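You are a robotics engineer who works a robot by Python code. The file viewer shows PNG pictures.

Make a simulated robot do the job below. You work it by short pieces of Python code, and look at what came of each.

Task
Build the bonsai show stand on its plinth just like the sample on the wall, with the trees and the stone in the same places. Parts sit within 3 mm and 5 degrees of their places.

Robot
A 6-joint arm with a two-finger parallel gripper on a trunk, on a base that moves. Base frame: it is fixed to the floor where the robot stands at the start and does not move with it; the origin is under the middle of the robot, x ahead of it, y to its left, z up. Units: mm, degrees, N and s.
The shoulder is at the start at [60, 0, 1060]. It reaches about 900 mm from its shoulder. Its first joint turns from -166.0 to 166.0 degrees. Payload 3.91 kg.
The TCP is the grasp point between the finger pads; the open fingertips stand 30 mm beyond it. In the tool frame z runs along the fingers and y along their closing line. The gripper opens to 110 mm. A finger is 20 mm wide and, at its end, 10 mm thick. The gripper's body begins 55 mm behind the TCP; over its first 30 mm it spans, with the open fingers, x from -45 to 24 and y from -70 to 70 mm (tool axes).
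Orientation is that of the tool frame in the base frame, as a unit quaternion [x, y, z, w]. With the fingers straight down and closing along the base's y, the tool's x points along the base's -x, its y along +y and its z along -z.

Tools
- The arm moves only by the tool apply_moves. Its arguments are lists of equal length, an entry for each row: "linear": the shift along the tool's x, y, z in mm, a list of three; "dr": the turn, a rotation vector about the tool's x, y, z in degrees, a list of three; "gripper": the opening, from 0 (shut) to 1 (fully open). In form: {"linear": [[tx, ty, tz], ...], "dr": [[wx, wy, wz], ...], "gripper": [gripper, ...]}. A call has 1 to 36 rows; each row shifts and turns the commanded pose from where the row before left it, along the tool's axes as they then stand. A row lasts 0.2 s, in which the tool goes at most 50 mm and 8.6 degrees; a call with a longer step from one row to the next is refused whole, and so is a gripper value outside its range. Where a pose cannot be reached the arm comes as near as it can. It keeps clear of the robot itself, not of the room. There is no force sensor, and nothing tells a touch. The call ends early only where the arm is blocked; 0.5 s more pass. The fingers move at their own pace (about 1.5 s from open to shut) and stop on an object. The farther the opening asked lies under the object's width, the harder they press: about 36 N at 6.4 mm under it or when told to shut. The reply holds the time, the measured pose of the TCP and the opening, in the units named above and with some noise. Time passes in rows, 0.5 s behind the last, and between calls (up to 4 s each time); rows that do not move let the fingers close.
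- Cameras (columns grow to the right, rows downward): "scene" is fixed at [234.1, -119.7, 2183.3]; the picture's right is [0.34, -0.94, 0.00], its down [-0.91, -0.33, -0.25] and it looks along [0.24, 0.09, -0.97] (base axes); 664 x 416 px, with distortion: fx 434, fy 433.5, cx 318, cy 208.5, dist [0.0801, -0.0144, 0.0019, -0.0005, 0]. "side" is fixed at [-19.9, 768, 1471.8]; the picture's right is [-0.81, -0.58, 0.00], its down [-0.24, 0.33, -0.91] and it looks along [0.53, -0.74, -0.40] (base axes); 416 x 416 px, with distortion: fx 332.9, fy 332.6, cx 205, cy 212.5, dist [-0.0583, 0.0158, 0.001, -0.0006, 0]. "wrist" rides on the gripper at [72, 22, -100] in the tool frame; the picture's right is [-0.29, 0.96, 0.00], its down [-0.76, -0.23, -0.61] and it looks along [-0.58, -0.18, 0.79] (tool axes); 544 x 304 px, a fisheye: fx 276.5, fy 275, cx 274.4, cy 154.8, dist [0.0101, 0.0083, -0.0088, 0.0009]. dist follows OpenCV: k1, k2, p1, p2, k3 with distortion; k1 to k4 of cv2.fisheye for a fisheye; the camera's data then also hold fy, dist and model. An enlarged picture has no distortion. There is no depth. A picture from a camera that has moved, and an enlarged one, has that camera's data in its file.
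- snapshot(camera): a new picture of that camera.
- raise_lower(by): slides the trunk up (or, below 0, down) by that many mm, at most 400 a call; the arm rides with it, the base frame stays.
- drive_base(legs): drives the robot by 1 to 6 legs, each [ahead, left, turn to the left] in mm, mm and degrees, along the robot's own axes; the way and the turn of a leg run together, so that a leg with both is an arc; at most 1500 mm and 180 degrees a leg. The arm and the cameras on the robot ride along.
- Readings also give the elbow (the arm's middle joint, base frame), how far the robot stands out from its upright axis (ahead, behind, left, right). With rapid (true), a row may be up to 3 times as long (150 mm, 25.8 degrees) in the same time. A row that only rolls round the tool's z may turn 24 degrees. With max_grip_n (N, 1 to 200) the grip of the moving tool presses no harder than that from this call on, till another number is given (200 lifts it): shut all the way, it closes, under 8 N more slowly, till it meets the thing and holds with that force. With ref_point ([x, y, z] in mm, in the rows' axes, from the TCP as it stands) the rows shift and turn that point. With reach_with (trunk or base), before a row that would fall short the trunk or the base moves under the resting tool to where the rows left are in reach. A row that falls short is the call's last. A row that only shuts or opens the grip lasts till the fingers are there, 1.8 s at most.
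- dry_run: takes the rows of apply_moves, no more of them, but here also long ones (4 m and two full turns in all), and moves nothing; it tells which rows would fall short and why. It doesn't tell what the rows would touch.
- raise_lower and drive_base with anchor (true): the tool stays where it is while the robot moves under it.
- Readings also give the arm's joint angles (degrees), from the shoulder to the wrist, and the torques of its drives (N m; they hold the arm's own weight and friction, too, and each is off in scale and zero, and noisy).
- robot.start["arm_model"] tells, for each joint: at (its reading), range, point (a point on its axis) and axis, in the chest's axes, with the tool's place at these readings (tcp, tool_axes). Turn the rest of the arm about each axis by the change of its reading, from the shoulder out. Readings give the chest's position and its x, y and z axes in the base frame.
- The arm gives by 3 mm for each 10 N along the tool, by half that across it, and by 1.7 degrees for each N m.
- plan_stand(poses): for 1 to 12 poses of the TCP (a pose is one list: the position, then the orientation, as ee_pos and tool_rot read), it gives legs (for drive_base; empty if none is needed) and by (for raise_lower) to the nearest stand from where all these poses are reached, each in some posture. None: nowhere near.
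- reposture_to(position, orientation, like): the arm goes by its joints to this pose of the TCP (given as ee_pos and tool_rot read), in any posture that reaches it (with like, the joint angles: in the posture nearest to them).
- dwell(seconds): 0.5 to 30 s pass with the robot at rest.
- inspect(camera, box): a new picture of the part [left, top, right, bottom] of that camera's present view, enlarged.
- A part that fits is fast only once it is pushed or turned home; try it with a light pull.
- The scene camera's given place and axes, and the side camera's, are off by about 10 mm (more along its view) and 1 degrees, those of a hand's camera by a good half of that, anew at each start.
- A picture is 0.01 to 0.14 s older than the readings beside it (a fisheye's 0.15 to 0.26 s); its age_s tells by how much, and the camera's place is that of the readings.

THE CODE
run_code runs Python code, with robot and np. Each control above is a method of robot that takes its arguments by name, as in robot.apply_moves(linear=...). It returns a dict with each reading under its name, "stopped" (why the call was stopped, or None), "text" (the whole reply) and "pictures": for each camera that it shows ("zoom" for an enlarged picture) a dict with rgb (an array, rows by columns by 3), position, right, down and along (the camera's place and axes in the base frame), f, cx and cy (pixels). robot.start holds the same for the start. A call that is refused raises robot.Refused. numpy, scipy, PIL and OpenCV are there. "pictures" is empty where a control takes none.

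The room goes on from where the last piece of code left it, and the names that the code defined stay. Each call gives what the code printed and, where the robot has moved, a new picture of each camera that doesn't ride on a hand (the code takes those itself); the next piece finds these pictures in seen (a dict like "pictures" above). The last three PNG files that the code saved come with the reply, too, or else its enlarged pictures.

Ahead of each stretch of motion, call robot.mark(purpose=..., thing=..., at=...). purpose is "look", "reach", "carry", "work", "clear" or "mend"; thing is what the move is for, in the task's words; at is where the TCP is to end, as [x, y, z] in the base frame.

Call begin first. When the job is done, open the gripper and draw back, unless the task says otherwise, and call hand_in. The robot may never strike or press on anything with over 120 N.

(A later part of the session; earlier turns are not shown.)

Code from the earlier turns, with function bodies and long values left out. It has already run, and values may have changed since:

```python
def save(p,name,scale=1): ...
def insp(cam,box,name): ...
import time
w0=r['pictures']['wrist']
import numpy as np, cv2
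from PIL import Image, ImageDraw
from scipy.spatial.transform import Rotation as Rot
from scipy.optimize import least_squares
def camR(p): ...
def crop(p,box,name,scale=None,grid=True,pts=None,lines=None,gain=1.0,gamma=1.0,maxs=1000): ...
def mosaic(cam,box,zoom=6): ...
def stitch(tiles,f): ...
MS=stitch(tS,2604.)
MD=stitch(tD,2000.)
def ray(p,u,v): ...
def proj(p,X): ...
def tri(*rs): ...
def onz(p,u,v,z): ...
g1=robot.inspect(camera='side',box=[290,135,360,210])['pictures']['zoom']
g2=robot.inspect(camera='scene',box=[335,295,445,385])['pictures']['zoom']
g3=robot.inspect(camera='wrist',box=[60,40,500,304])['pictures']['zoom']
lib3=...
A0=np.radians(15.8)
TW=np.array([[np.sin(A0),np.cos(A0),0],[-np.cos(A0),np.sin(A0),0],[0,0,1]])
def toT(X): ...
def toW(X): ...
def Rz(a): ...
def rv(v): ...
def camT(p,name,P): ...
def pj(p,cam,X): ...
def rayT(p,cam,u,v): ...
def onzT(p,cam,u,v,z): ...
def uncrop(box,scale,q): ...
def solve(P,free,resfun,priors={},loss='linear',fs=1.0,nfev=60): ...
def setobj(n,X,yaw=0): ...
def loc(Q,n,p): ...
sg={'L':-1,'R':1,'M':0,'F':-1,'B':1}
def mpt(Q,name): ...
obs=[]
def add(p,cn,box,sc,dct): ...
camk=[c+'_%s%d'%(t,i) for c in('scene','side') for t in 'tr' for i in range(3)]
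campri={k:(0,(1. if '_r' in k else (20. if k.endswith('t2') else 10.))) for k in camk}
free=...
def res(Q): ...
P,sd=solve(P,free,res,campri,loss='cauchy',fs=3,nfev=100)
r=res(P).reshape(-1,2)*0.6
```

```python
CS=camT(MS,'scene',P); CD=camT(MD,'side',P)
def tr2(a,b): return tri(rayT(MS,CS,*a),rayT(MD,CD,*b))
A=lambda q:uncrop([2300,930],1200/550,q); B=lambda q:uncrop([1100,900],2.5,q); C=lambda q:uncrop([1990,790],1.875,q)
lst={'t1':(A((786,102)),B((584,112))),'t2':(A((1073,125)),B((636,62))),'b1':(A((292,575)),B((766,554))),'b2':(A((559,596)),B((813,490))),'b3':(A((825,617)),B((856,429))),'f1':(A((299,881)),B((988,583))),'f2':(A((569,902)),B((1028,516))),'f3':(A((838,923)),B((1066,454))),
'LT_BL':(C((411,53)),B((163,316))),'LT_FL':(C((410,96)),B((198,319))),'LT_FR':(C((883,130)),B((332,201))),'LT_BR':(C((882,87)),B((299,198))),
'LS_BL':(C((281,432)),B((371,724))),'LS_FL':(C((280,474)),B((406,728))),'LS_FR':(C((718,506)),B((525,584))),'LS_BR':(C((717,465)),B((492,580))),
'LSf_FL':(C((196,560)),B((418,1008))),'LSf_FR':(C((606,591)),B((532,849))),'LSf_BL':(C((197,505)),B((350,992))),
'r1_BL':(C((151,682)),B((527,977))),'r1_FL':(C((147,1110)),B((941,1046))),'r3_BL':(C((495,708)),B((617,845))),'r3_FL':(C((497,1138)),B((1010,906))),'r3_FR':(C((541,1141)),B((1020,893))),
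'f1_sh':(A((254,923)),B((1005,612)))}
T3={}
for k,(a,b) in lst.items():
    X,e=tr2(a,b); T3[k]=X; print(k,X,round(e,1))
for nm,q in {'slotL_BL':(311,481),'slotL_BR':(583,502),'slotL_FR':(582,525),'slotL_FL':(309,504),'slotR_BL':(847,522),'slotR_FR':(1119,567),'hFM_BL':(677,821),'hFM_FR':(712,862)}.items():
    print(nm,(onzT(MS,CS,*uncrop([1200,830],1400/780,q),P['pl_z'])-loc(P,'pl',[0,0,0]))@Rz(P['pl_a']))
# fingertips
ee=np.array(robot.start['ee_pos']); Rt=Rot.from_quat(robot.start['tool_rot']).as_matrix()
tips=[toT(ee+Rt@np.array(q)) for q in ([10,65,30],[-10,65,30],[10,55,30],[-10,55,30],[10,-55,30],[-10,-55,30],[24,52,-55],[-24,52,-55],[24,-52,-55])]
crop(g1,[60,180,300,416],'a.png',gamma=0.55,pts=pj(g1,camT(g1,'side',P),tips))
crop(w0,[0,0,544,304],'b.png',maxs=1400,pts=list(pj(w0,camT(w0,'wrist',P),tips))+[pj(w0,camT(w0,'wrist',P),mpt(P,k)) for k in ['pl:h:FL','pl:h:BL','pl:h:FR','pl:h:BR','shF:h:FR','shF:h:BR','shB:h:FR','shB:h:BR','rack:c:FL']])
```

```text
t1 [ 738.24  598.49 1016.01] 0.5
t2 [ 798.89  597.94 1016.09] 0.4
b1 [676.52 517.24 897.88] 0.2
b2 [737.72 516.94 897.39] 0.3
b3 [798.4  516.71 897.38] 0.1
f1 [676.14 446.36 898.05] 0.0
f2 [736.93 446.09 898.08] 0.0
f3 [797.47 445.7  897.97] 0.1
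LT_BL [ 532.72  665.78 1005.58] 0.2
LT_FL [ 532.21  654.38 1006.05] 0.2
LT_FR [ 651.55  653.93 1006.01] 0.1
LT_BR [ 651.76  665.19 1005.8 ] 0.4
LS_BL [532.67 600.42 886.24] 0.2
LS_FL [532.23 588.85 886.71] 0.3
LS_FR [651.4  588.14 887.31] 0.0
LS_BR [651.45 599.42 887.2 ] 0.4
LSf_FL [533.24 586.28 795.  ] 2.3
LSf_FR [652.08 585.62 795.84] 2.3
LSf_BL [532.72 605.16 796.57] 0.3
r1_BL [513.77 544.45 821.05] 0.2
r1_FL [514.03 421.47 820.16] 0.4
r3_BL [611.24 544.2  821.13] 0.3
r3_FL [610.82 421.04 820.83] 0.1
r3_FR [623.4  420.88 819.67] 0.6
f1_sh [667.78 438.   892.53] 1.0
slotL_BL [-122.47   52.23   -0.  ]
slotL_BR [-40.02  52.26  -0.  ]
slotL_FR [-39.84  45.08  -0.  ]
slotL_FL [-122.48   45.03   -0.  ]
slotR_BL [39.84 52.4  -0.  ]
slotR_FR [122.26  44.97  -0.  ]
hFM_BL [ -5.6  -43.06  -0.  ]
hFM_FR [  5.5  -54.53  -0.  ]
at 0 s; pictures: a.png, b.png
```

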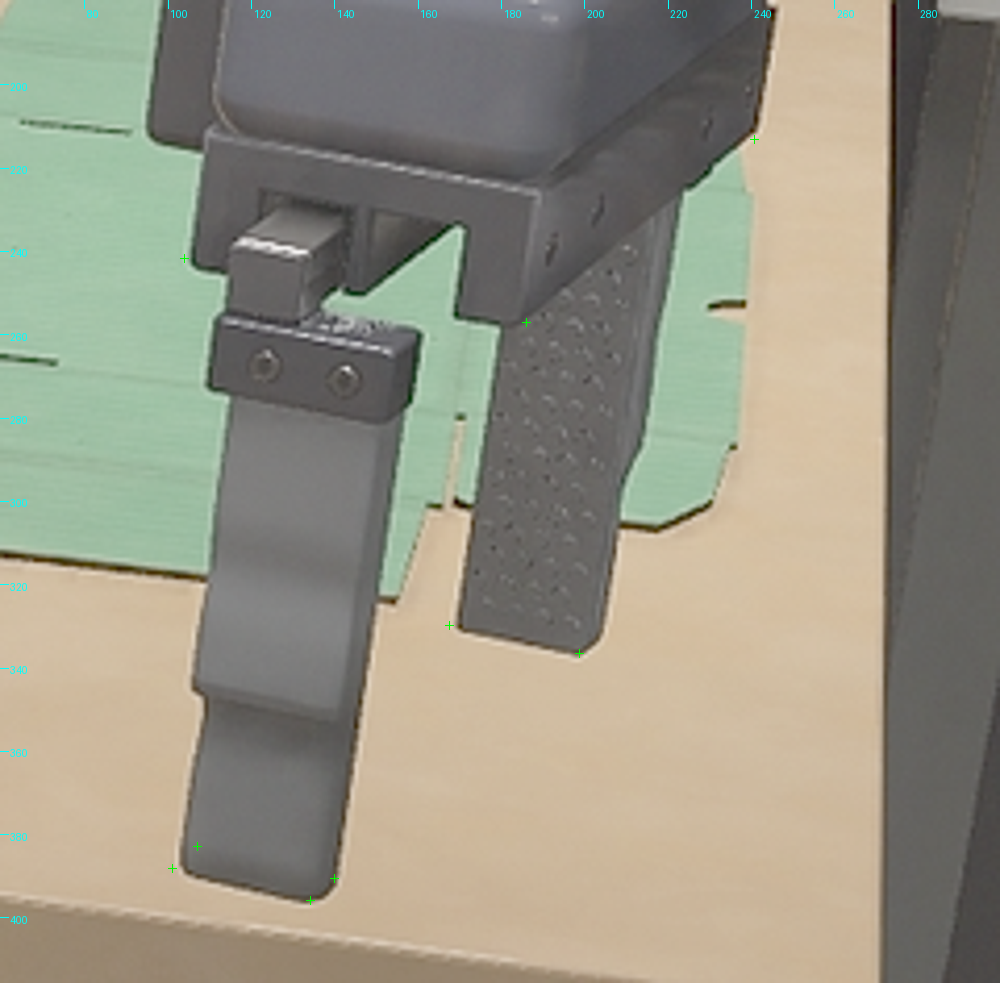

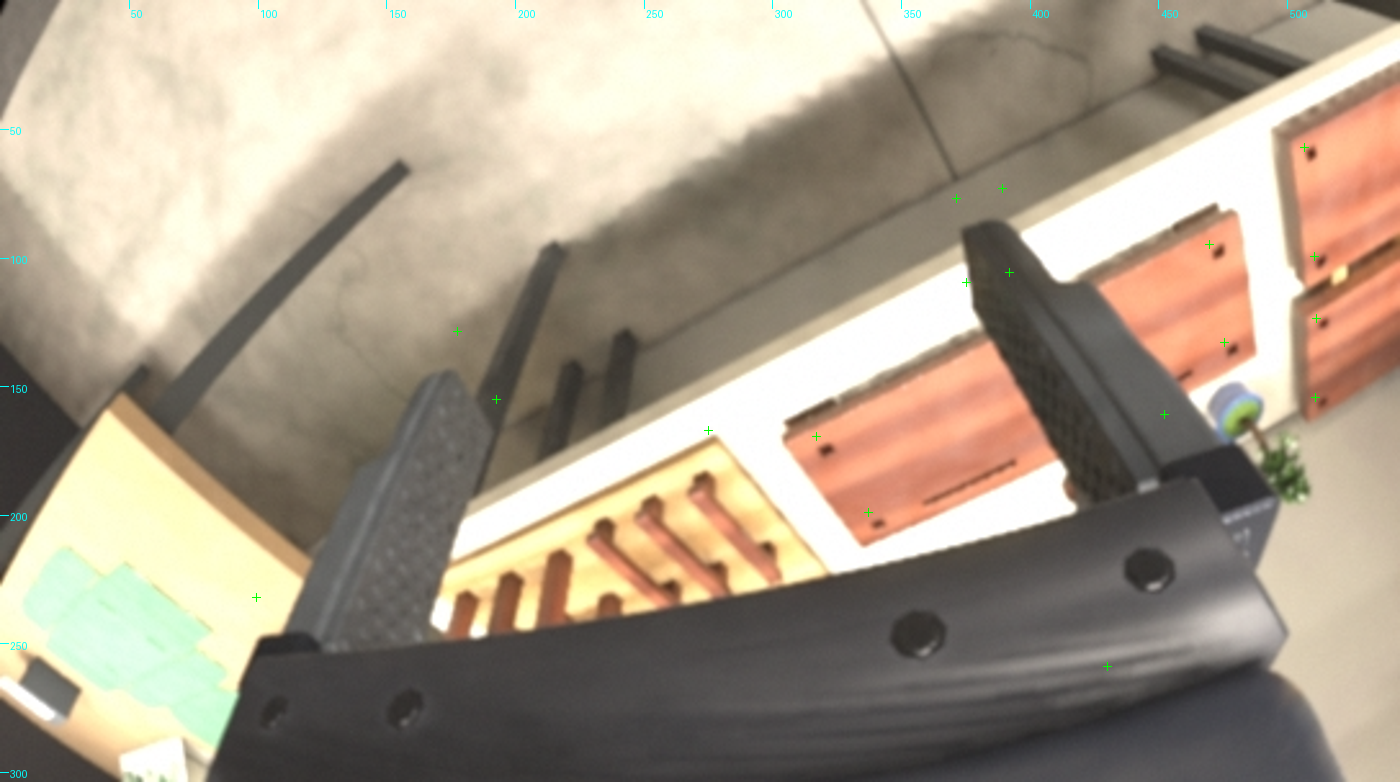

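```python
lib4=r'''
from scipy.ndimage import map_coordinates, gaussian_filter
_c=np.array([[i,j,k] for i in(-1,1) for j in(-1,1) for k in(-1,1)],float)
_e=np.array([(a,b) for a in range(8) for b in range(a+1,8) if np.abs(_c[a]-_c[b]).sum()==2])
_top=np.array([i for i,(a,b) in enumerate(_e) if _c[a,2]>0 and _c[b,2]>0])
_bot=np.array([i for i,(a,b) in enumerate(_e) if _c[a,2]<0 and _c[b,2]<0])
_ver=np.array([i for i,(a,b) in enumerate(_e) if _c[a,2]!=_c[b,2]])
class Mdl:
    def __init__(s): s.E=[]; s.B=[]; s.N=[]; s.sil=[]
    def box(s,name,fr,c,size,edges='all',occ=True,sil=False):
        o,R=fr; c=o+R@np.asarray(c,float); h=np.asarray(size,float)/2
        if occ: s.B.append((c,R,h))
        if edges is None: return
        V=c+(_c*h)@R.T
        idx={'all':np.arange(12),'top':_top,'ver':_ver,'bot':_bot,'topver':np.r_[_top,_ver],'botver':np.r_[_bot,_ver]}[edges]
        s.E.append(V[_e[idx]]); s.N+= [name]*len(idx)
        s.sil+=[(c,R,h,(_c[_e[i,0]]+_c[_e[i,1]])/2) if sil else None for i in idx]
    def rect(s,name,fr,c,a,b):
        o,R=fr; V=o+(np.asarray(c,float)+np.array([[-a,-b,0],[a,-b,0],[a,b,0],[-a,b,0]])/2)@R.T
        s.E.append(V[[[0,1],[1,2],[2,3],[3,0]]]); s.N+=[name]*4; s.sil+=[None]*4
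    def line(s,name,fr,a,b):
        o,R=fr; s.E.append((o+np.array([a,b],float)@R.T)[None]); s.N+=[name]; s.sil+=[None]
    def edges(s): return np.concatenate(s.E)
def frame(Q,n):
    R=Rz(Q[n+'_a'])
    if n+'_rx' in Q: R=rv([Q[n+'_rx'],Q[n+'_ry'],0])@R
    return np.array([Q[n+'_u'],Q[n+'_v'],Q[n+'_z']]),R
def sub(fr,p,a=0): return fr[0]+fr[1]@np.asarray(p,float),fr[1]@Rz(a)
def visible(o,X,boxes,shr=0.25):
    vis=np.ones(len(X),bool)
    for c,R,h in boxes:
        a=(o-c)@R; d=(X-o)@R; hh=np.maximum(h-shr,0.05)
        with np.errstate(divide='ignore',invalid='ignore'):
            t1=(-hh-a)/d; t2=(hh-a)/d
        tn=np.minimum(t1,t2).max(1); tf=np.maximum(t1,t2).min(1)
        vis&=~((tn<tf)&(tn<1)&(tf>0))
    return vis
def samples(p,cam,M,step=4.,names=None,margin=2.5):
    E=M.edges(); I=[];T=[]
    H,W=p['rgb'].shape[:2]
    uv=pj(p,cam,E); zc=((E-cam[0])@cam[1])[...,2]
    for i in range(len(E)):
        if names is not None and not any(M.N[i].startswith(n) for n in names): continue
        if zc[i].max()<5: continue
        if M.sil[i] is not None:
            c,R,h,m=M.sil[i]; a=(cam[0]-c)@R; ax=np.nonzero(m)[0]
            f=[a[k]*m[k]>h[k] for k in ax]
            if f[0]==f[1]: continue
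        L=min(np.linalg.norm(uv[i,1]-uv[i,0]),3000)
        if L<2*margin+0.5: continue
        n=int(min(max(1,(L-2*margin)/step),40))
        t=(margin+(np.arange(n)+0.5)/n*(L-2*margin))/L
        I+=[i]*n; T+=list(t)
    I=np.array(I,int);T=np.array(T)
    if len(I)==0: return I,T,np.zeros((0,2)),np.zeros((0,2))
    X=E[I,0]+(E[I,1]-E[I,0])*T[:,None]; q=pj(p,cam,X)
    ok=visible(cam[0],X,M.B)&(q[:,0]>6)&(q[:,0]<W-7)&(q[:,1]>6)&(q[:,1]<H-7)&(((X-cam[0])@cam[1])[:,2]>5)
    I,T,X,q=I[ok],T[ok],X[ok],q[ok]
    d=E[I,1]-E[I,0]; d/=np.linalg.norm(d,axis=1)[:,None]
    tg=pj(p,cam,X+0.2*d)-q; tg/=np.linalg.norm(tg,axis=1)[:,None]
    return I,T,q,tg
def match(p,cam,M,k=4.,step=4.,thr=3.,names=None,sig=0.7):
    I,T,q,tg=samples(p,cam,M,step,names)
    if '_g' not in p: p['_g']=[gaussian_filter(np.asarray(p['rgb'])[...,c].astype(np.float32),sig) for c in range(3)]
    if len(I)==0: return dict(I=I,T=T,n=q,q=q,g=T)
    n=np.stack([-tg[:,1],tg[:,0]],1); ss=np.arange(-k-1,k+1.01,0.25)
    prof=0
    for w in(-1.5,0,1.5):
        xy=q[:,None]+n[:,None]*ss[None,:,None]+tg[:,None]*w
        prof=prof+np.stack([map_coordinates(g,[xy[...,1],xy[...,0]],order=1,mode='nearest') for g in p['_g']],-1)/3
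    G=np.linalg.norm(prof[:,4:]-prof[:,:-4],axis=-1)/np.sqrt(3); s2=ss[2:-2]
    G=gaussian_filter(G,(0,1.0))
    pk=np.zeros_like(G,bool); pk[:,1:-1]=(G[:,1:-1]>=G[:,:-2])&(G[:,1:-1]>G[:,2:])
    sc=np.where(pk,G*np.exp(-0.5*(s2/(0.8*k))**2),0); j=np.clip(sc.argmax(1),1,len(s2)-2); a=np.arange(len(I))
    g=G[a,j]; den=G[a,j-1]-2*g+G[a,j+1]; off=np.where(den<-1e-6,0.5*(G[a,j-1]-G[a,j+1])/np.minimum(den,-1e-6),0)
    s=s2[j]+0.25*np.clip(off,-1,1); ok=(sc.max(1)>0)&(g>thr)
    return dict(I=I[ok],T=T[ok],n=n[ok],q=(q+n*s[:,None])[ok],g=g[ok])
def eres(p,cam,E,m):
    X=E[m['I'],0]+(E[m['I'],1]-E[m['I'],0])*m['T'][:,None]
    return ((pj(p,cam,X)-m['q'])*m['n']).sum(1)
def show(p,cam,M,box,name,**kw):
    I,T,q,tg=samples(p,cam,M,step=3,margin=0.5)
    return crop(p,box,name,lines=[np.array([a-0.7*t,a+0.7*t]) for a,t in zip(q,tg)],**kw)
def m_plinth(M,Q,fr,n='pl',holes=True):
    M.box(n,fr,[0,0,-Q['plT']/2],[Q['plL'],Q['plW'],Q['plT']],'topver')
    M.box(n,fr,[0,0,-Q['plT']-9],[Q['plL']-12,Q['plW']-12,18],None)
    if holes:
        for i in(-1,0,1):
            for j in(-1,1): M.rect(n+'h',fr,[i*Q['pu'],j*Q['pv']/2,0],Q['hole'],Q['hole'])
        for i in(-1,1): M.rect(n+'s',fr,[i*Q['pu']/2,Q['pv']/2,0],Q['slotL'],Q['slotW'])
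def m_shelf(M,Q,fr,n):
    M.box(n,fr,[0,0,-Q['shT']/2],[Q['shL'],Q['shW'],Q['shT']])
    for i in(-1,1):
        for j in(-1,1): M.rect(n+'h',fr,[i*Q['pu']/2,j*Q['pv']/2,0],Q['hole'],Q['hole'])
def m_post(M,Q,fr,n,tall=False,ten=True,low=False):
    H=2*Q['H']+Q['shT'] if tall else Q['H']
    M.box(n,fr,[0,0,H/2],[Q['pw'],Q['pw'],H],sil=True)
    if ten: M.box(n+'t',fr,[0,0,H+Q['tenH']/2],[Q['ten'],Q['ten'],Q['tenH']],'topver',sil=True)
    if low: M.box(n+'l',fr,[0,0,-Q['tenH']/2],[Q['ten'],Q['ten'],Q['tenH']],'botver',sil=True)
def m_lat(M,Q,fr,n,tall=False):
    H=Q['latH']+(Q['H']+Q['shT'] if tall else 0)
    M.box(n,fr,[0,0,H-4],[Q['latL'],Q['latW'],8],'topver')
    M.box(n+'f',fr,[0,0,Q['footH']/2],[Q['footL'],Q['footW'],Q['footH']])
    M.box(n,fr,[0,0,H/2],[Q['latL'],Q['latW']-1,H-2],None)
def m_rail(M,Q,fr,n):
    M.box(n,fr,[0,0,Q['railH']-Q['railT']/2],[Q['railW'],Q['railL'],Q['railT']],sil=True)
    h=Q['railH']-Q['railT']
    for j in(-1,1): M.box(n+'g',fr,[0,j*Q['pv']/2,h/2],[Q['legW'],Q['legV'],h],'botver',sil=True)
def m_sample(M,Q):
    fr=frame(Q,'S'); m_plinth(M,Q,fr,'S',False); pu,pv,H,T=Q['pu'],Q['pv'],Q['H'],Q['shT']
    M.box('Slo',fr,[-pu/2,0,H+T/2],[Q['shL'],Q['shW'],T]); M.box('Sup',fr,[pu/2,0,2*H+1.5*T],[Q['shL'],Q['shW'],T])
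    for j in(-1,1):
        for i in(-1,0): m_post(M,Q,sub(fr,[i*pu,j*pv/2,0]),'Sp',ten=False)
        m_post(M,Q,sub(fr,[0,j*pv/2,H+T]),'Sp',ten=False); m_post(M,Q,sub(fr,[pu,j*pv/2,0]),'Sp',True,ten=False)
    m_rail(M,Q,sub(fr,[-pu,0,H+T]),'Sr'); m_rail(M,Q,sub(fr,[0,0,2*H+2*T]),'Sr'); m_rail(M,Q,sub(fr,[pu,0,2*H+2*T]),'Sr')
    m_lat(M,Q,sub(fr,[-pu/2,pv/2,0]),'Sl'); m_lat(M,Q,sub(fr,[pu/2,pv/2,0]),'Sl',True)
    M.box('wall',fr,[0,0,-40],[400,160,16],None); M.box('sign',fr,[0,-80,-58],[220,4,50],None)
def m_table(M,Q):
    M.box('tab',frame(Q,'tab'),[-Q['tabL']/2,Q['tabW']/2,-10],[Q['tabL'],Q['tabW'],20],'top')
    M.box('rack',frame(Q,'rack'),[0,0,-7],[Q['rackL'],Q['rackW'],14],'top')
def rfr(Q,n): return np.array([Q[n+'_u'],Q[n+'_v'],Q['rack_z']]),Rz(Q['rack_a']+Q[n+'_a'])
POSTS=['t1','t2','b1','b2','b3','f1','f2','f3']
def m_rackparts(M,Q,which):
    for n in which:
        if n in POSTS: m_post(M,Q,rfr(Q,n),n,n[0]=='t')
        elif n[0]=='L': m_lat(M,Q,rfr(Q,n),n,n=='LT')
        else: m_rail(M,Q,rfr(Q,n),n)
ALLP=POSTS+['LT','LS','r1','r2','r3']
def model0(Q):
    M=Mdl(); m_table(M,Q); m_plinth(M,Q,frame(Q,'pl')); m_sample(M,Q)
    for n in('shF','shB'): m_shelf(M,Q,frame(Q,n),n)
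    m_rackparts(M,Q,ALLP); return M
'''
open('lib4.py','w').write(lib4); exec(lib4)
for n in POSTS: P[n+'_u'],P[n+'_v']=T3[n][:2]; P[n+'_a']=0.
for n in('LT','LS'): P[n+'_u'],P[n+'_v']=np.mean([T3[n+k] for k in('_BL','_FL','_FR','_BR')],0)[:2]; P[n+'_a']=0.
for i,n in enumerate(('r1','r2','r3')): P[n+'_u']=520+48.6*i; P[n+'_v']=483-0.2*i; P[n+'_a']=0.
P.update(hole=11.3,slotL=82.4,slotW=7.3,pw=18.,ten=10.,tenH=8.,latH=99.5,latL=119.3,latW=11.3,footH=8.,footL=119.3,footW=20.,railH=33.5,railT=13.,railW=14.,railL=125.,legW=14.,legV=16.)
shapek=['pu','pv','plL','plW','plT','shL','shW','shT','H','rackL','rackW','tabW','tabL','hole','slotL','slotW','pw','ten','tenH','latH','latL','latW','footH','footL','footW','railH','railT','railW','railL','legW','legV']
posek=[o+'_'+k for o in('pl','shF','shB','S','rack','tab') for k in 'uvza']+[n+'_'+k for n in ALLP for k in 'uva']
views=[(MS,'scene'),(MD,'side')]
t0=time.time()
for k in (4,3,2):
    M=model0(P); ms=[match(p,camT(p,c,P),M,k=k,step=5) for p,c in views]
    def res(Q):
        E=model0(Q).edges()
        return np.concatenate([eres(p,camT(p,c,Q),E,m)/0.6 for (p,c),m in zip(views,ms)])
    pri=dict(campri); pri.update({q:(P[q],3.) for q in shapek}); pri['pu']=(160,0.1); 
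    for q in('pv','plL','plW','shL','shW','H','rackL','rackW','tabW','tabL','latL','footL','railL','latH','slotL'): pri[q]=(P[q],100.)
    P,sd=solve(P,camk+shapek+posek,res,pri,loss='cauchy',fs=1.5,nfev=15)
    r=res(P)*0.6; print(k,len(r),np.median(np.abs(r)),time.time()-t0)
for k in camk+shapek+posek: print(k,round(P[k],2),end=' | ')
M=model0(P)
show(MS,camT(MS,'scene',P),M,[1990,790,2850,1450],'a.png',maxs=1500,gamma=0.8)
show(MD,camT(MD,'side',P),M,[1100,900,1620,1420],'b.png',maxs=1300,gamma=0.8)
show(MD,camT(MD,'side',P),M,[40,340,1080,1500],'c.png',maxs=1300,gamma=0.8)
```

```text
4 6866 0.2332386129954338 12.097163438796997
3 6837 0.2264354951919188 21.965330839157104
2 6765 0.22220787421831145 30.45085310935974
scene_t0 -1.53 | scene_t1 -0.44 | scene_t2 20.61 | scene_r0 0.16 | scene_r1 0.18 | scene_r2 -0.03 | side_t0 0.18 | side_t1 -9.13 | side_t2 -9.13 | side_r0 -0.2 | side_r1 0.02 | side_r2 -0.09 | pu 160.0 | pv 95.91 | plL 370.16 | plW 139.86 | plT 12.07 | shL 195.77 | shW 129.75 | shT 16.6 | H 100.46 | rackL 330.05 | rackW 270.08 | tabW 318.37 | tabL 1248.28 | hole 11.18 | slotL 81.44 | slotW 7.41 | pw 17.25 | ten 9.91 | tenH 7.2 | latH 99.04 | latL 117.43 | latW 11.42 | footH 7.89 | footL 116.52 | footW 19.82 | railH 31.86 | railT 11.2 | railW 12.9 | railL 122.74 | legW 13.29 | legV 13.41 | pl_u 256.55 | pl_v 498.47 | pl_z 814.98 | pl_a -0.3 | shF_u -79.37 | shF_v 460.68 | shF_z 818.14 | shF_a -0.27 | shB_u -78.43 | shB_v 620.78 | shB_z 818.05 | shB_a -0.26 | S_u -144.87 | S_v 622.15 | S_z 1195.24 | S_a -0.24 | rack_u 651.16 | rack_v 547.07 | rack_z 800.91 | rack_a -0.28 | tab_u 879.36 | tab_v 380.86 | tab_z 784.68 | tab_a -0.28 | t1_u 726.38 | t1_v 596.64 | t1_a -0.32 | t2_u 786.43 | t2_v 596.29 | t2_a -0.88 | b1_u 665.97 | b1_v 516.85 | b1_a -0.69 | b2_u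 726.03 | b2_v 516.51 | b2_a -0.79 | b3_u 785.86 | b3_v 516.18 | b3_a -0.39 | f1_u 665.73 | f1_v 446.89 | f1_a -0.61 | f2_u 725.72 | f2_v 446.53 | f2_a -0.13 | f3_u 785.59 | f3_v 446.2 | f3_a -0.23 | LT_u 581.16 | LT_v 656.72 | LT_a 0.07 | LS_u 580.93 | LS_v 591.68 | LS_a 0.06 | r1_u 510.78 | r1_v 482.65 | r1_a -0.0 | r2_u 558.82 | r2_v 482.4 | r2_a 0.01 | r3_u 606.8 | r3_v 482.13 | r3_a 0.02 |
at 0 s; pictures: a.png, b.png, c.png
```

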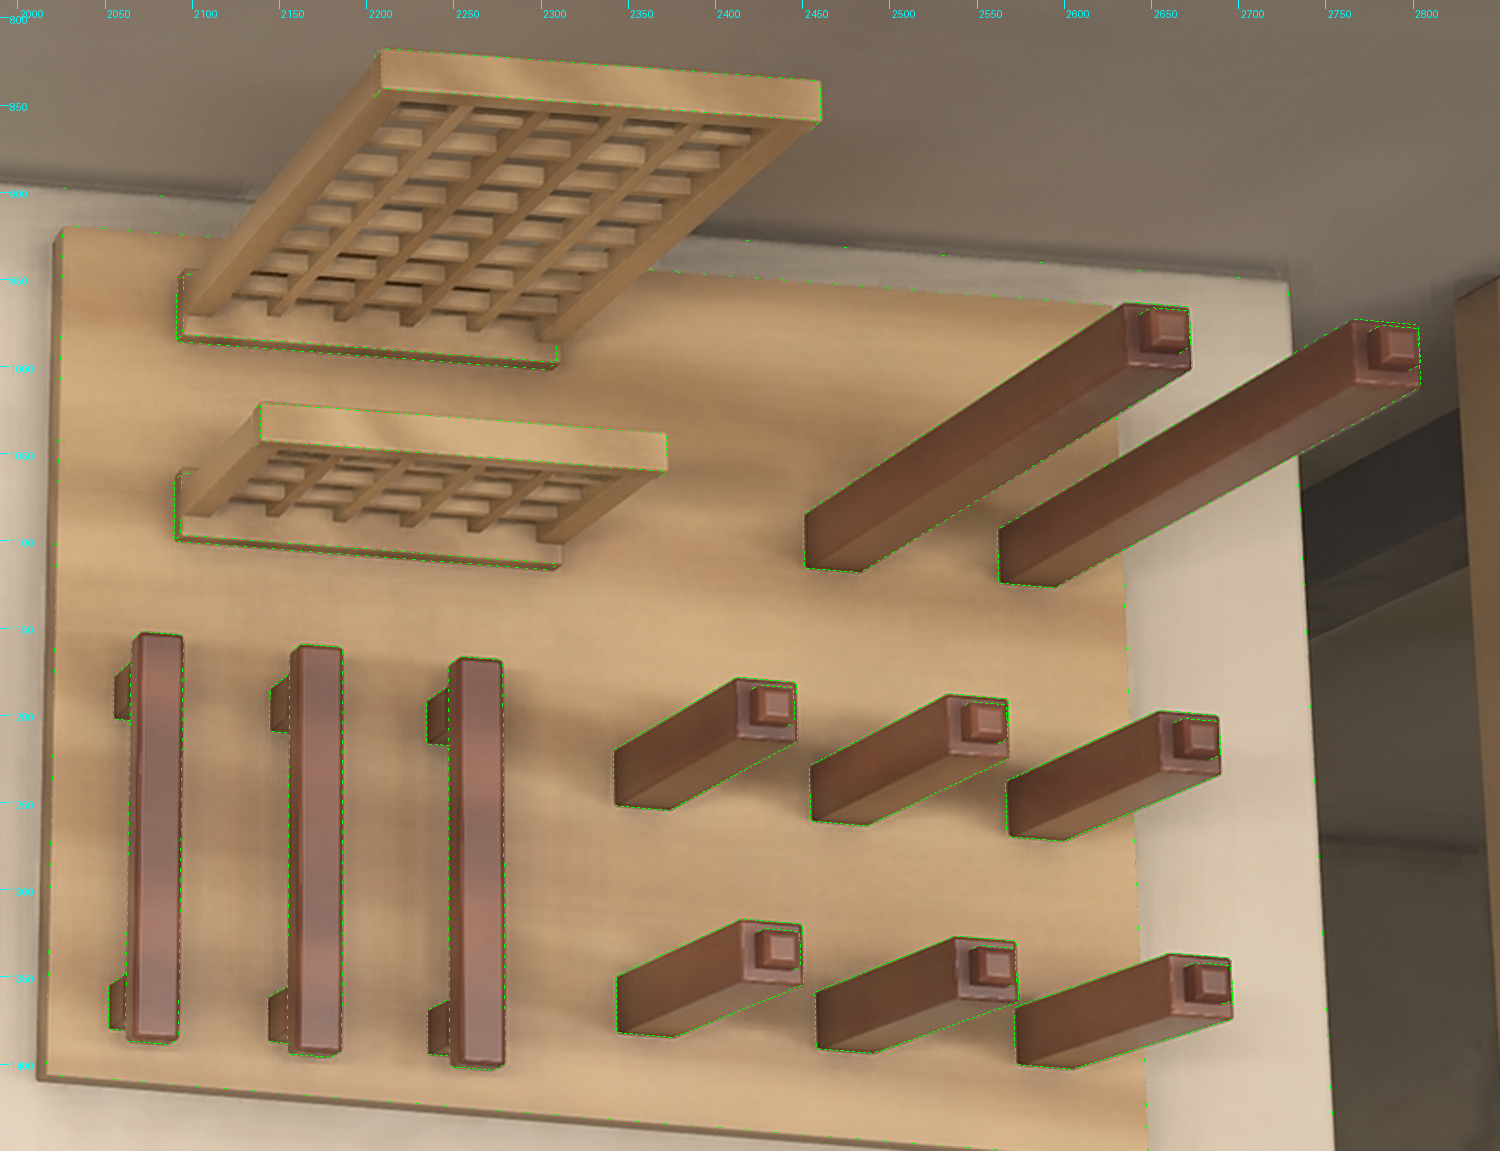

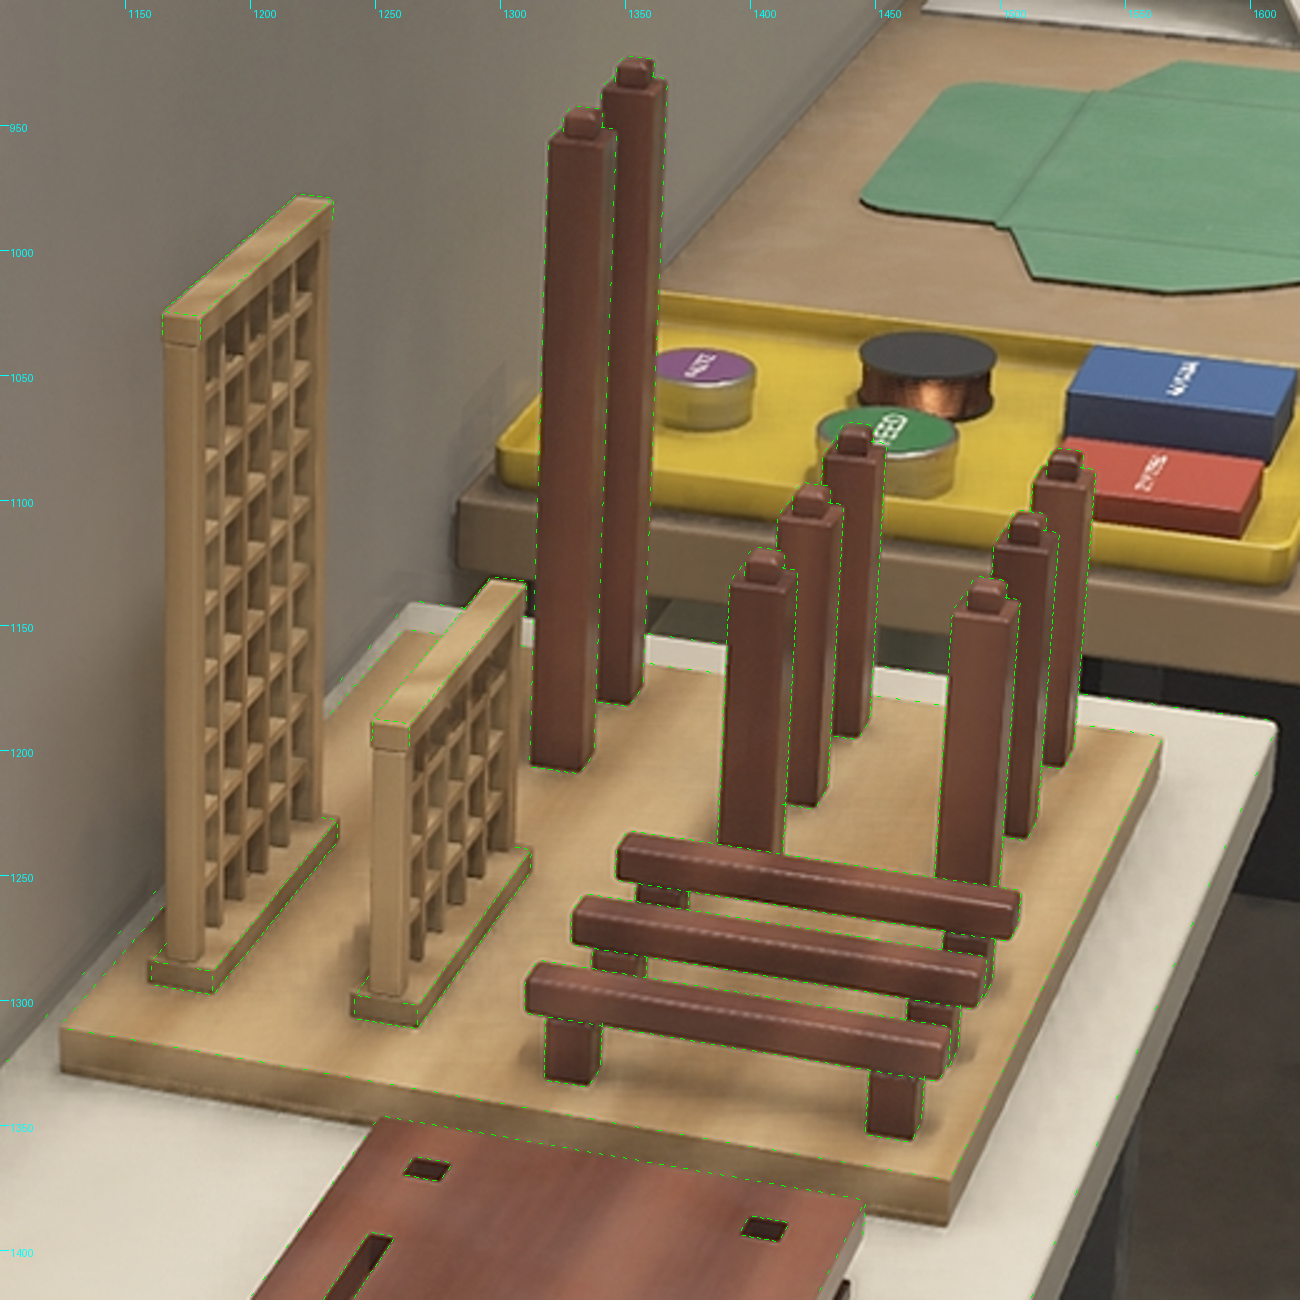

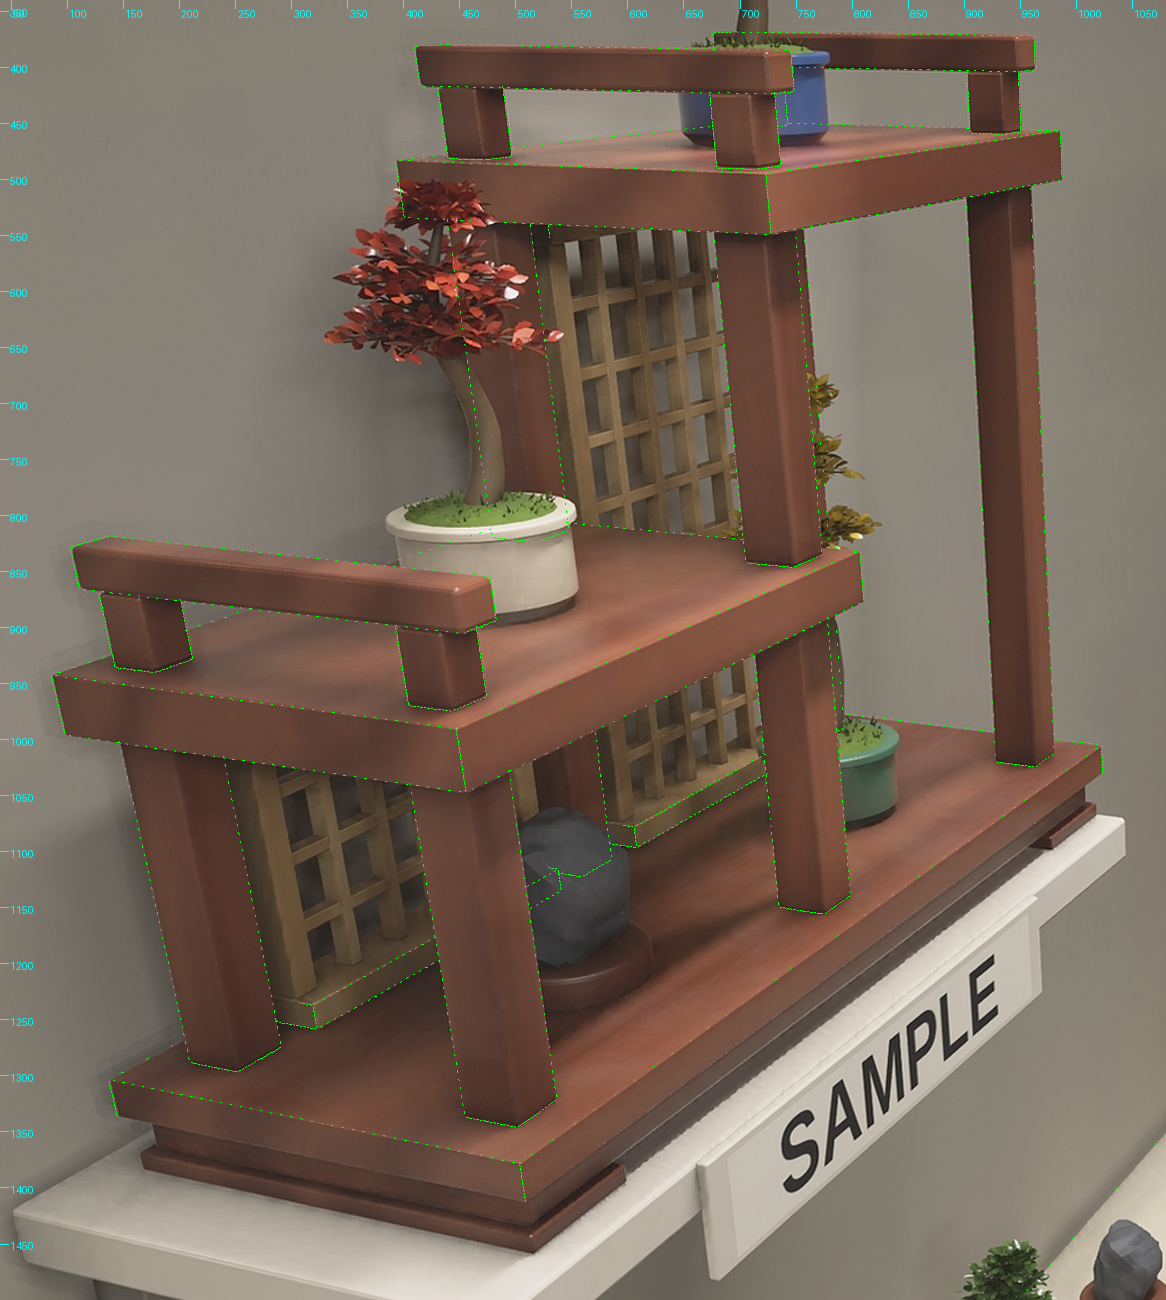

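```python
def sheet(items,name,size=480,cols=4):
    ims=[crop(p,b,None,maxs=size,**kw) for p,b,kw in items]
    rows=(len(ims)+cols-1)//cols
    S=Image.new('RGB',(size*min(cols,len(ims)),size*rows))
    for i,im in enumerate(ims): S.paste(im,((i%cols)*size,(i//cols)*size))
    S.save(name)
g={'gamma':0.7}
sheet([(MS,[1210,835,1400,1025],g),(MS,[500,40,880,420],g),(MD,[820,1430,1070,1680],g),(MD,[490,60,910,480],g)],'a.png',size=700,cols=2)
sheet([(MS,[540,830,720,1010],g),(MS,[160,255,460,555],g),(MD,[450,1900,750,2200],g),(MD,[260,490,670,900],g)],'b.png',size=700,cols=2)
sheet([(MS,[480,1115,680,1315],g),(MS,[730,520,950,740],g),(MD,[770,1920,1170,2320],g),(MD,[560,660,990,1090],g)],'c.png',size=700,cols=2)
```

```text
at 0 s; pictures: a.png, b.png, c.png
```

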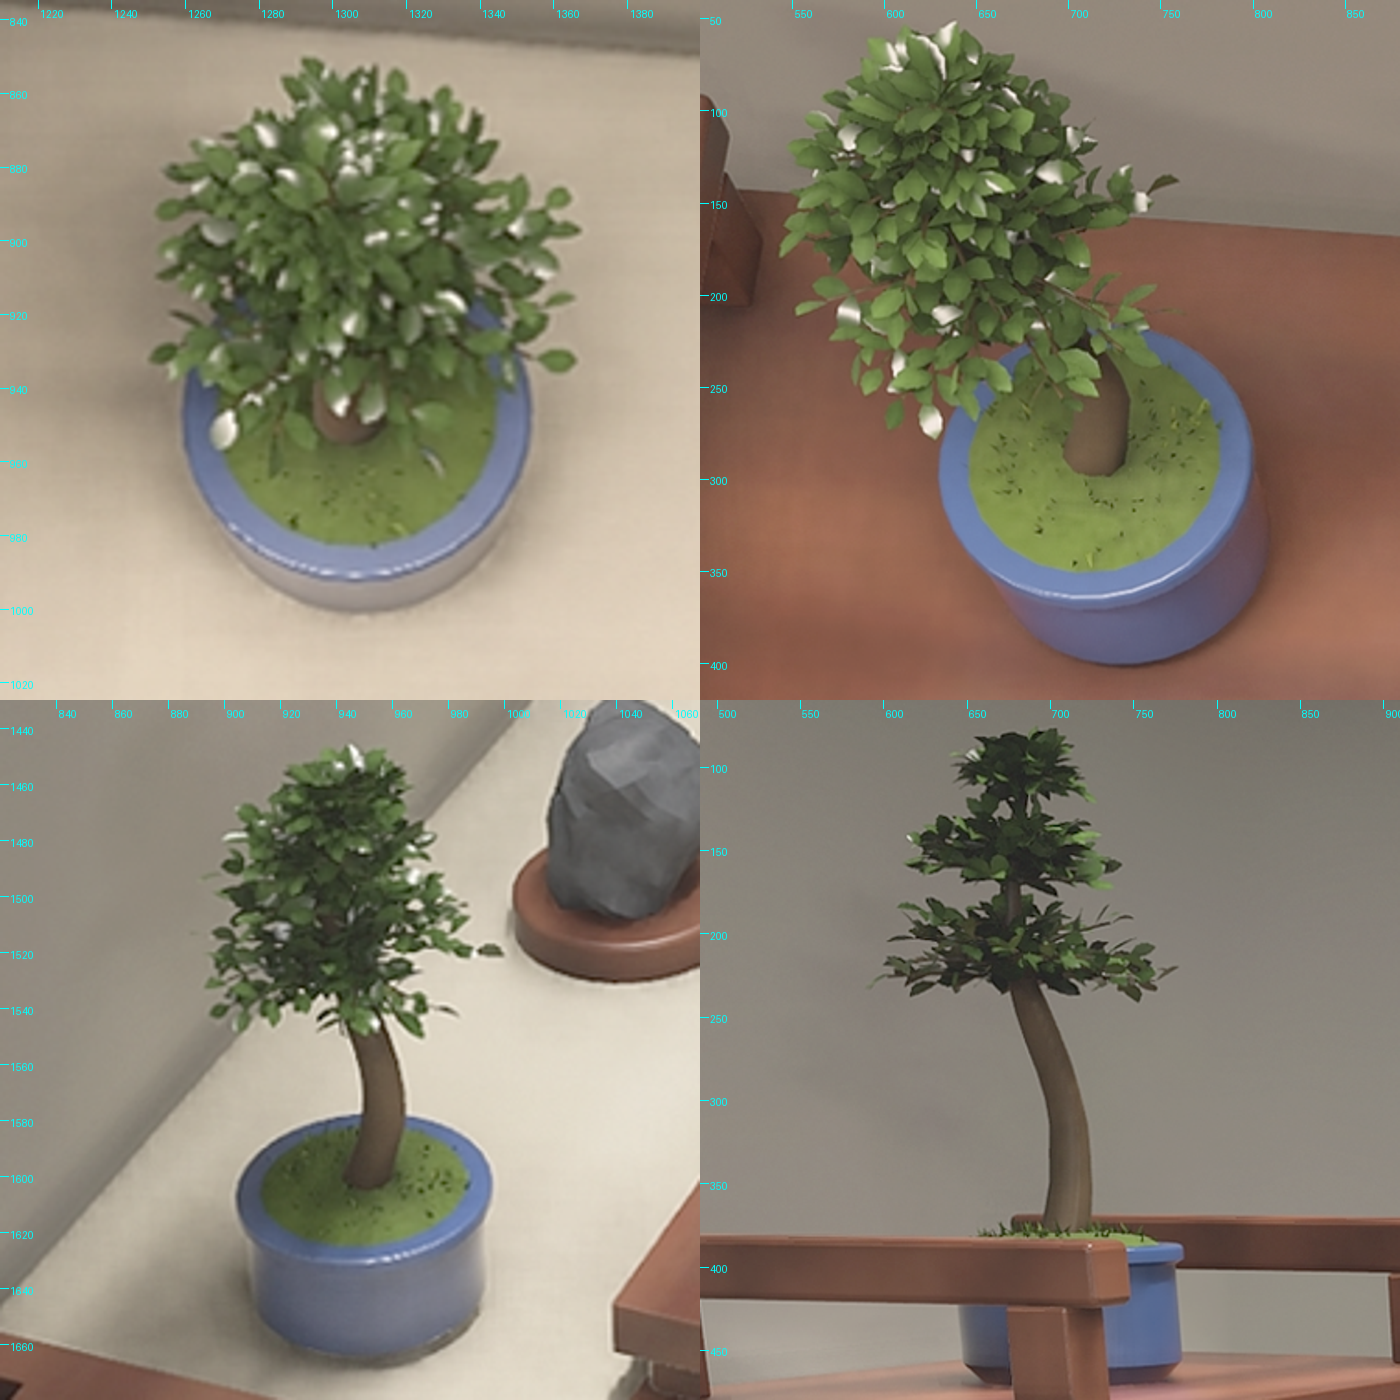

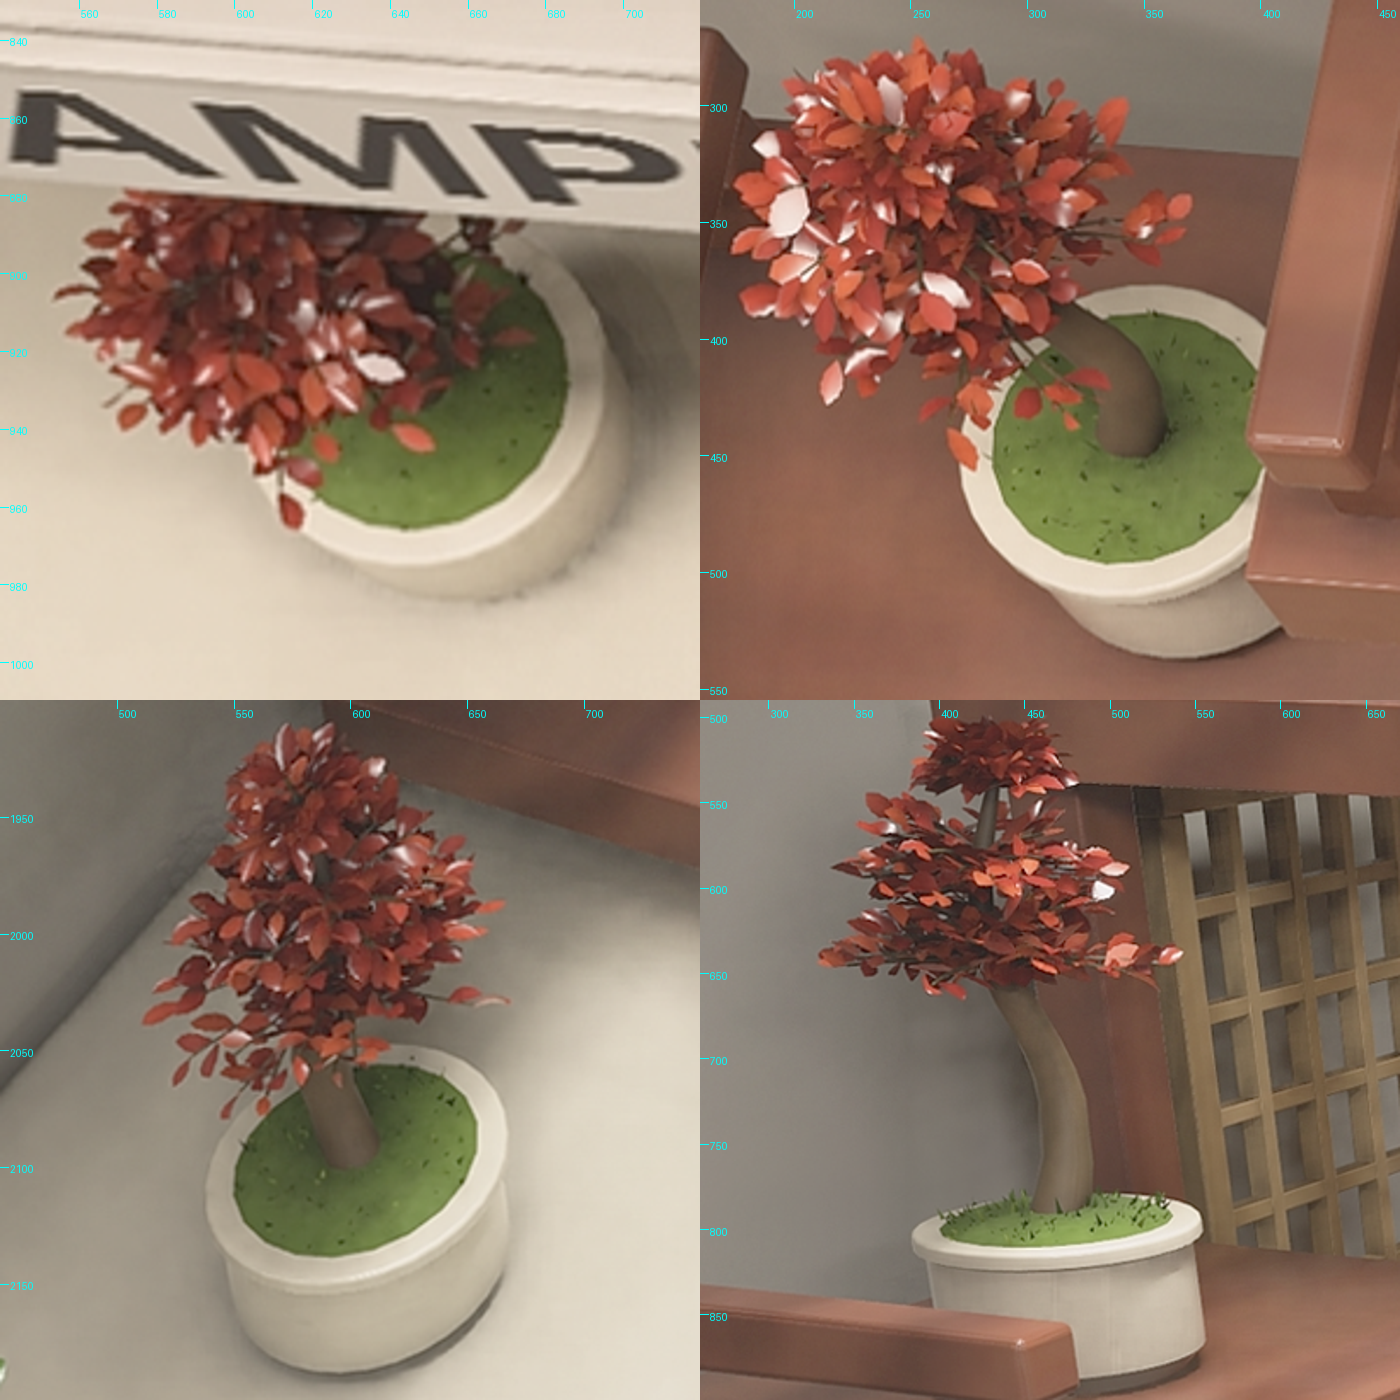

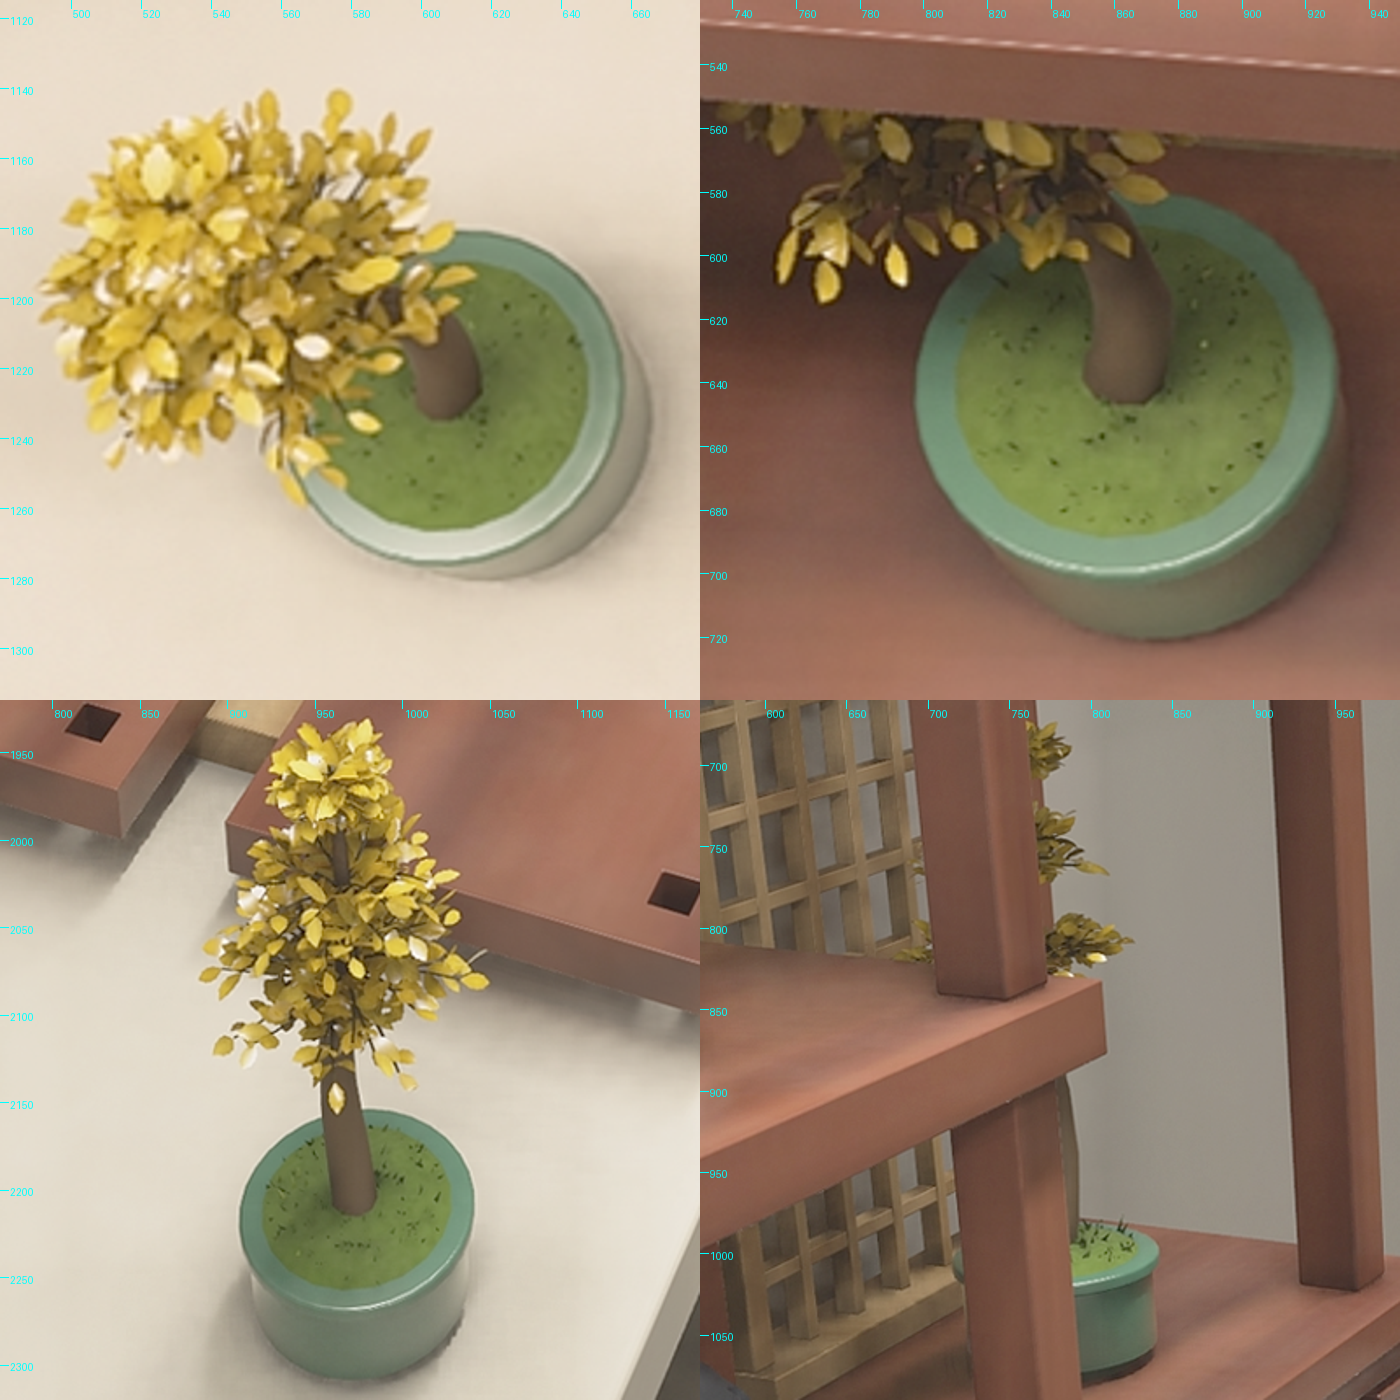

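```python
lib5=r'''
def circ(M,name,c,r,n=24):
    a=np.arange(n+1)*2*np.pi/n; V=np.asarray(c,float)+np.stack([r*np.cos(a),r*np.sin(a),0*a],1)/np.cos(np.pi/n)**0.5
    M.E.append(np.stack([V[:-1],V[1:]],1)); M.N+=[name]*n; M.sil+=[None]*n
'''
open('lib5.py','w').write(lib5); exec(lib5)
CS=camT(MS,'scene',P); CD=camT(MD,'side',P)
def U(box,q,off=(0,0)): return uncrop(box,700/(box[2]-box[0]),(q[0]-off[0],q[1]-off[1]))
# rim outline picks (outer edge of rim)
picks={
'G':[(MS,CS,[1210,835,1400,1025],(0,0),[(183,405),(531,410),(357,579),(232,528),(480,528),(195,470),(520,470),(290,566),(425,566)]),(MD,CD,[820,1430,1070,1680],(0,700),[(236,1197),(492,1185),(410,1116),(300,1125),(355,1262),(270,1243),(460,1233)])],
'SG':[(MS,CS,[500,40,880,420],(700,0),[(939,475),(1253,455),(1085,604),(985,570),(1200,560),(1220,365),(1160,328),(960,400)])],
'R':[(MS,CS,[540,830,720,1010],(0,0),[(605,370),(590,290),(400,565),(510,530),(580,450),(290,525)]),(MD,CD,[450,1900,750,2200],(0,700),[(206,1195),(508,1135),(410,1044),(480,1070),(320,1282),(235,1258),(450,1230)])],
'SR':[(MS,CS,[160,255,460,555],(700,0),[(960,460),(1155,285),(1240,312),(1110,598),(1000,560),(1200,575)])],
'Y':[(MS,CS,[480,1115,680,1315],(0,0),[(460,230),(580,280),(623,385),(580,505),(440,566),(320,510)]),(MD,CD,[770,1920,1170,2320],(0,700),[(240,1218),(474,1200),(375,1109),(280,1142),(440,1132),(350,1306),(270,1278),(440,1272)])],
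'SY':[(MS,CS,[730,520,950,740],(700,0),[(916,385),(1338,385),(1170,193),(1285,250),(1125,574),(975,520),(1280,515),(965,262)])]}
zb={'G':P['tab_z'],'R':P['tab_z'],'Y':P['tab_z'],'SY':P['S_z'],'SR':P['S_z']+P['H']+P['shT'],'SG':P['S_z']+2*(P['H']+P['shT'])}
POT={}
for n in 'GRY':
    def f(x):
        r=[]
        for nm,c in ((n,x[:2]),('S'+n,x[2:4])):
            for p,C_,box,off,qs in picks[nm]:
                for q in qs: r.append(np.linalg.norm(onzT(p,C_,*U(box,q,off),zb[nm]+x[4])[:2]-c)-x[5])
        return r
    i1=onzT(MS,CS,*U(picks[n][0][2],np.mean(picks[n][0][4],0),picks[n][0][3]),zb[n]+28); i2=onzT(MS,CS,*U(picks['S'+n][0][2],np.mean(picks['S'+n][0][4],0),picks['S'+n][0][3]),zb['S'+n]+28)
    s=least_squares(f,[*i1[:2],*i2[:2],28,25]); x=s.x
    rel=(np.array([x[2],x[3],0])-loc(P,'S',[0,0,0]))@Rz(P['S_a'])
    POT[n]=x; print(n,x,'rel sample',rel[:2],'rms',np.std(s.fun))
g={'gamma':0.6}
sheet([(MS,[1510,900,1640,1030],g),(MS,[400,620,560,780],g),(MD,[980,1410,1110,1540],g),(MD,[440,1040,660,1260],{'gamma':0.5})],'a.png',size=700,cols=2)
```

```text
G [ 93.4  633.47 -64.36 621.57  28.32  25.94] rel sample [80.51 -0.25] rms 0.30715030764622403
R [-265.54  616.05 -224.64  621.66   28.85   25.83] rel sample [-79.77  -0.82] rms 0.45275044420955857
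Y [-260.99  449.67  -64.44  613.58   28.34   25.63] rel sample [80.46 -8.23] rms 0.37536152647987936
at 0 s; pictures: a.png
```

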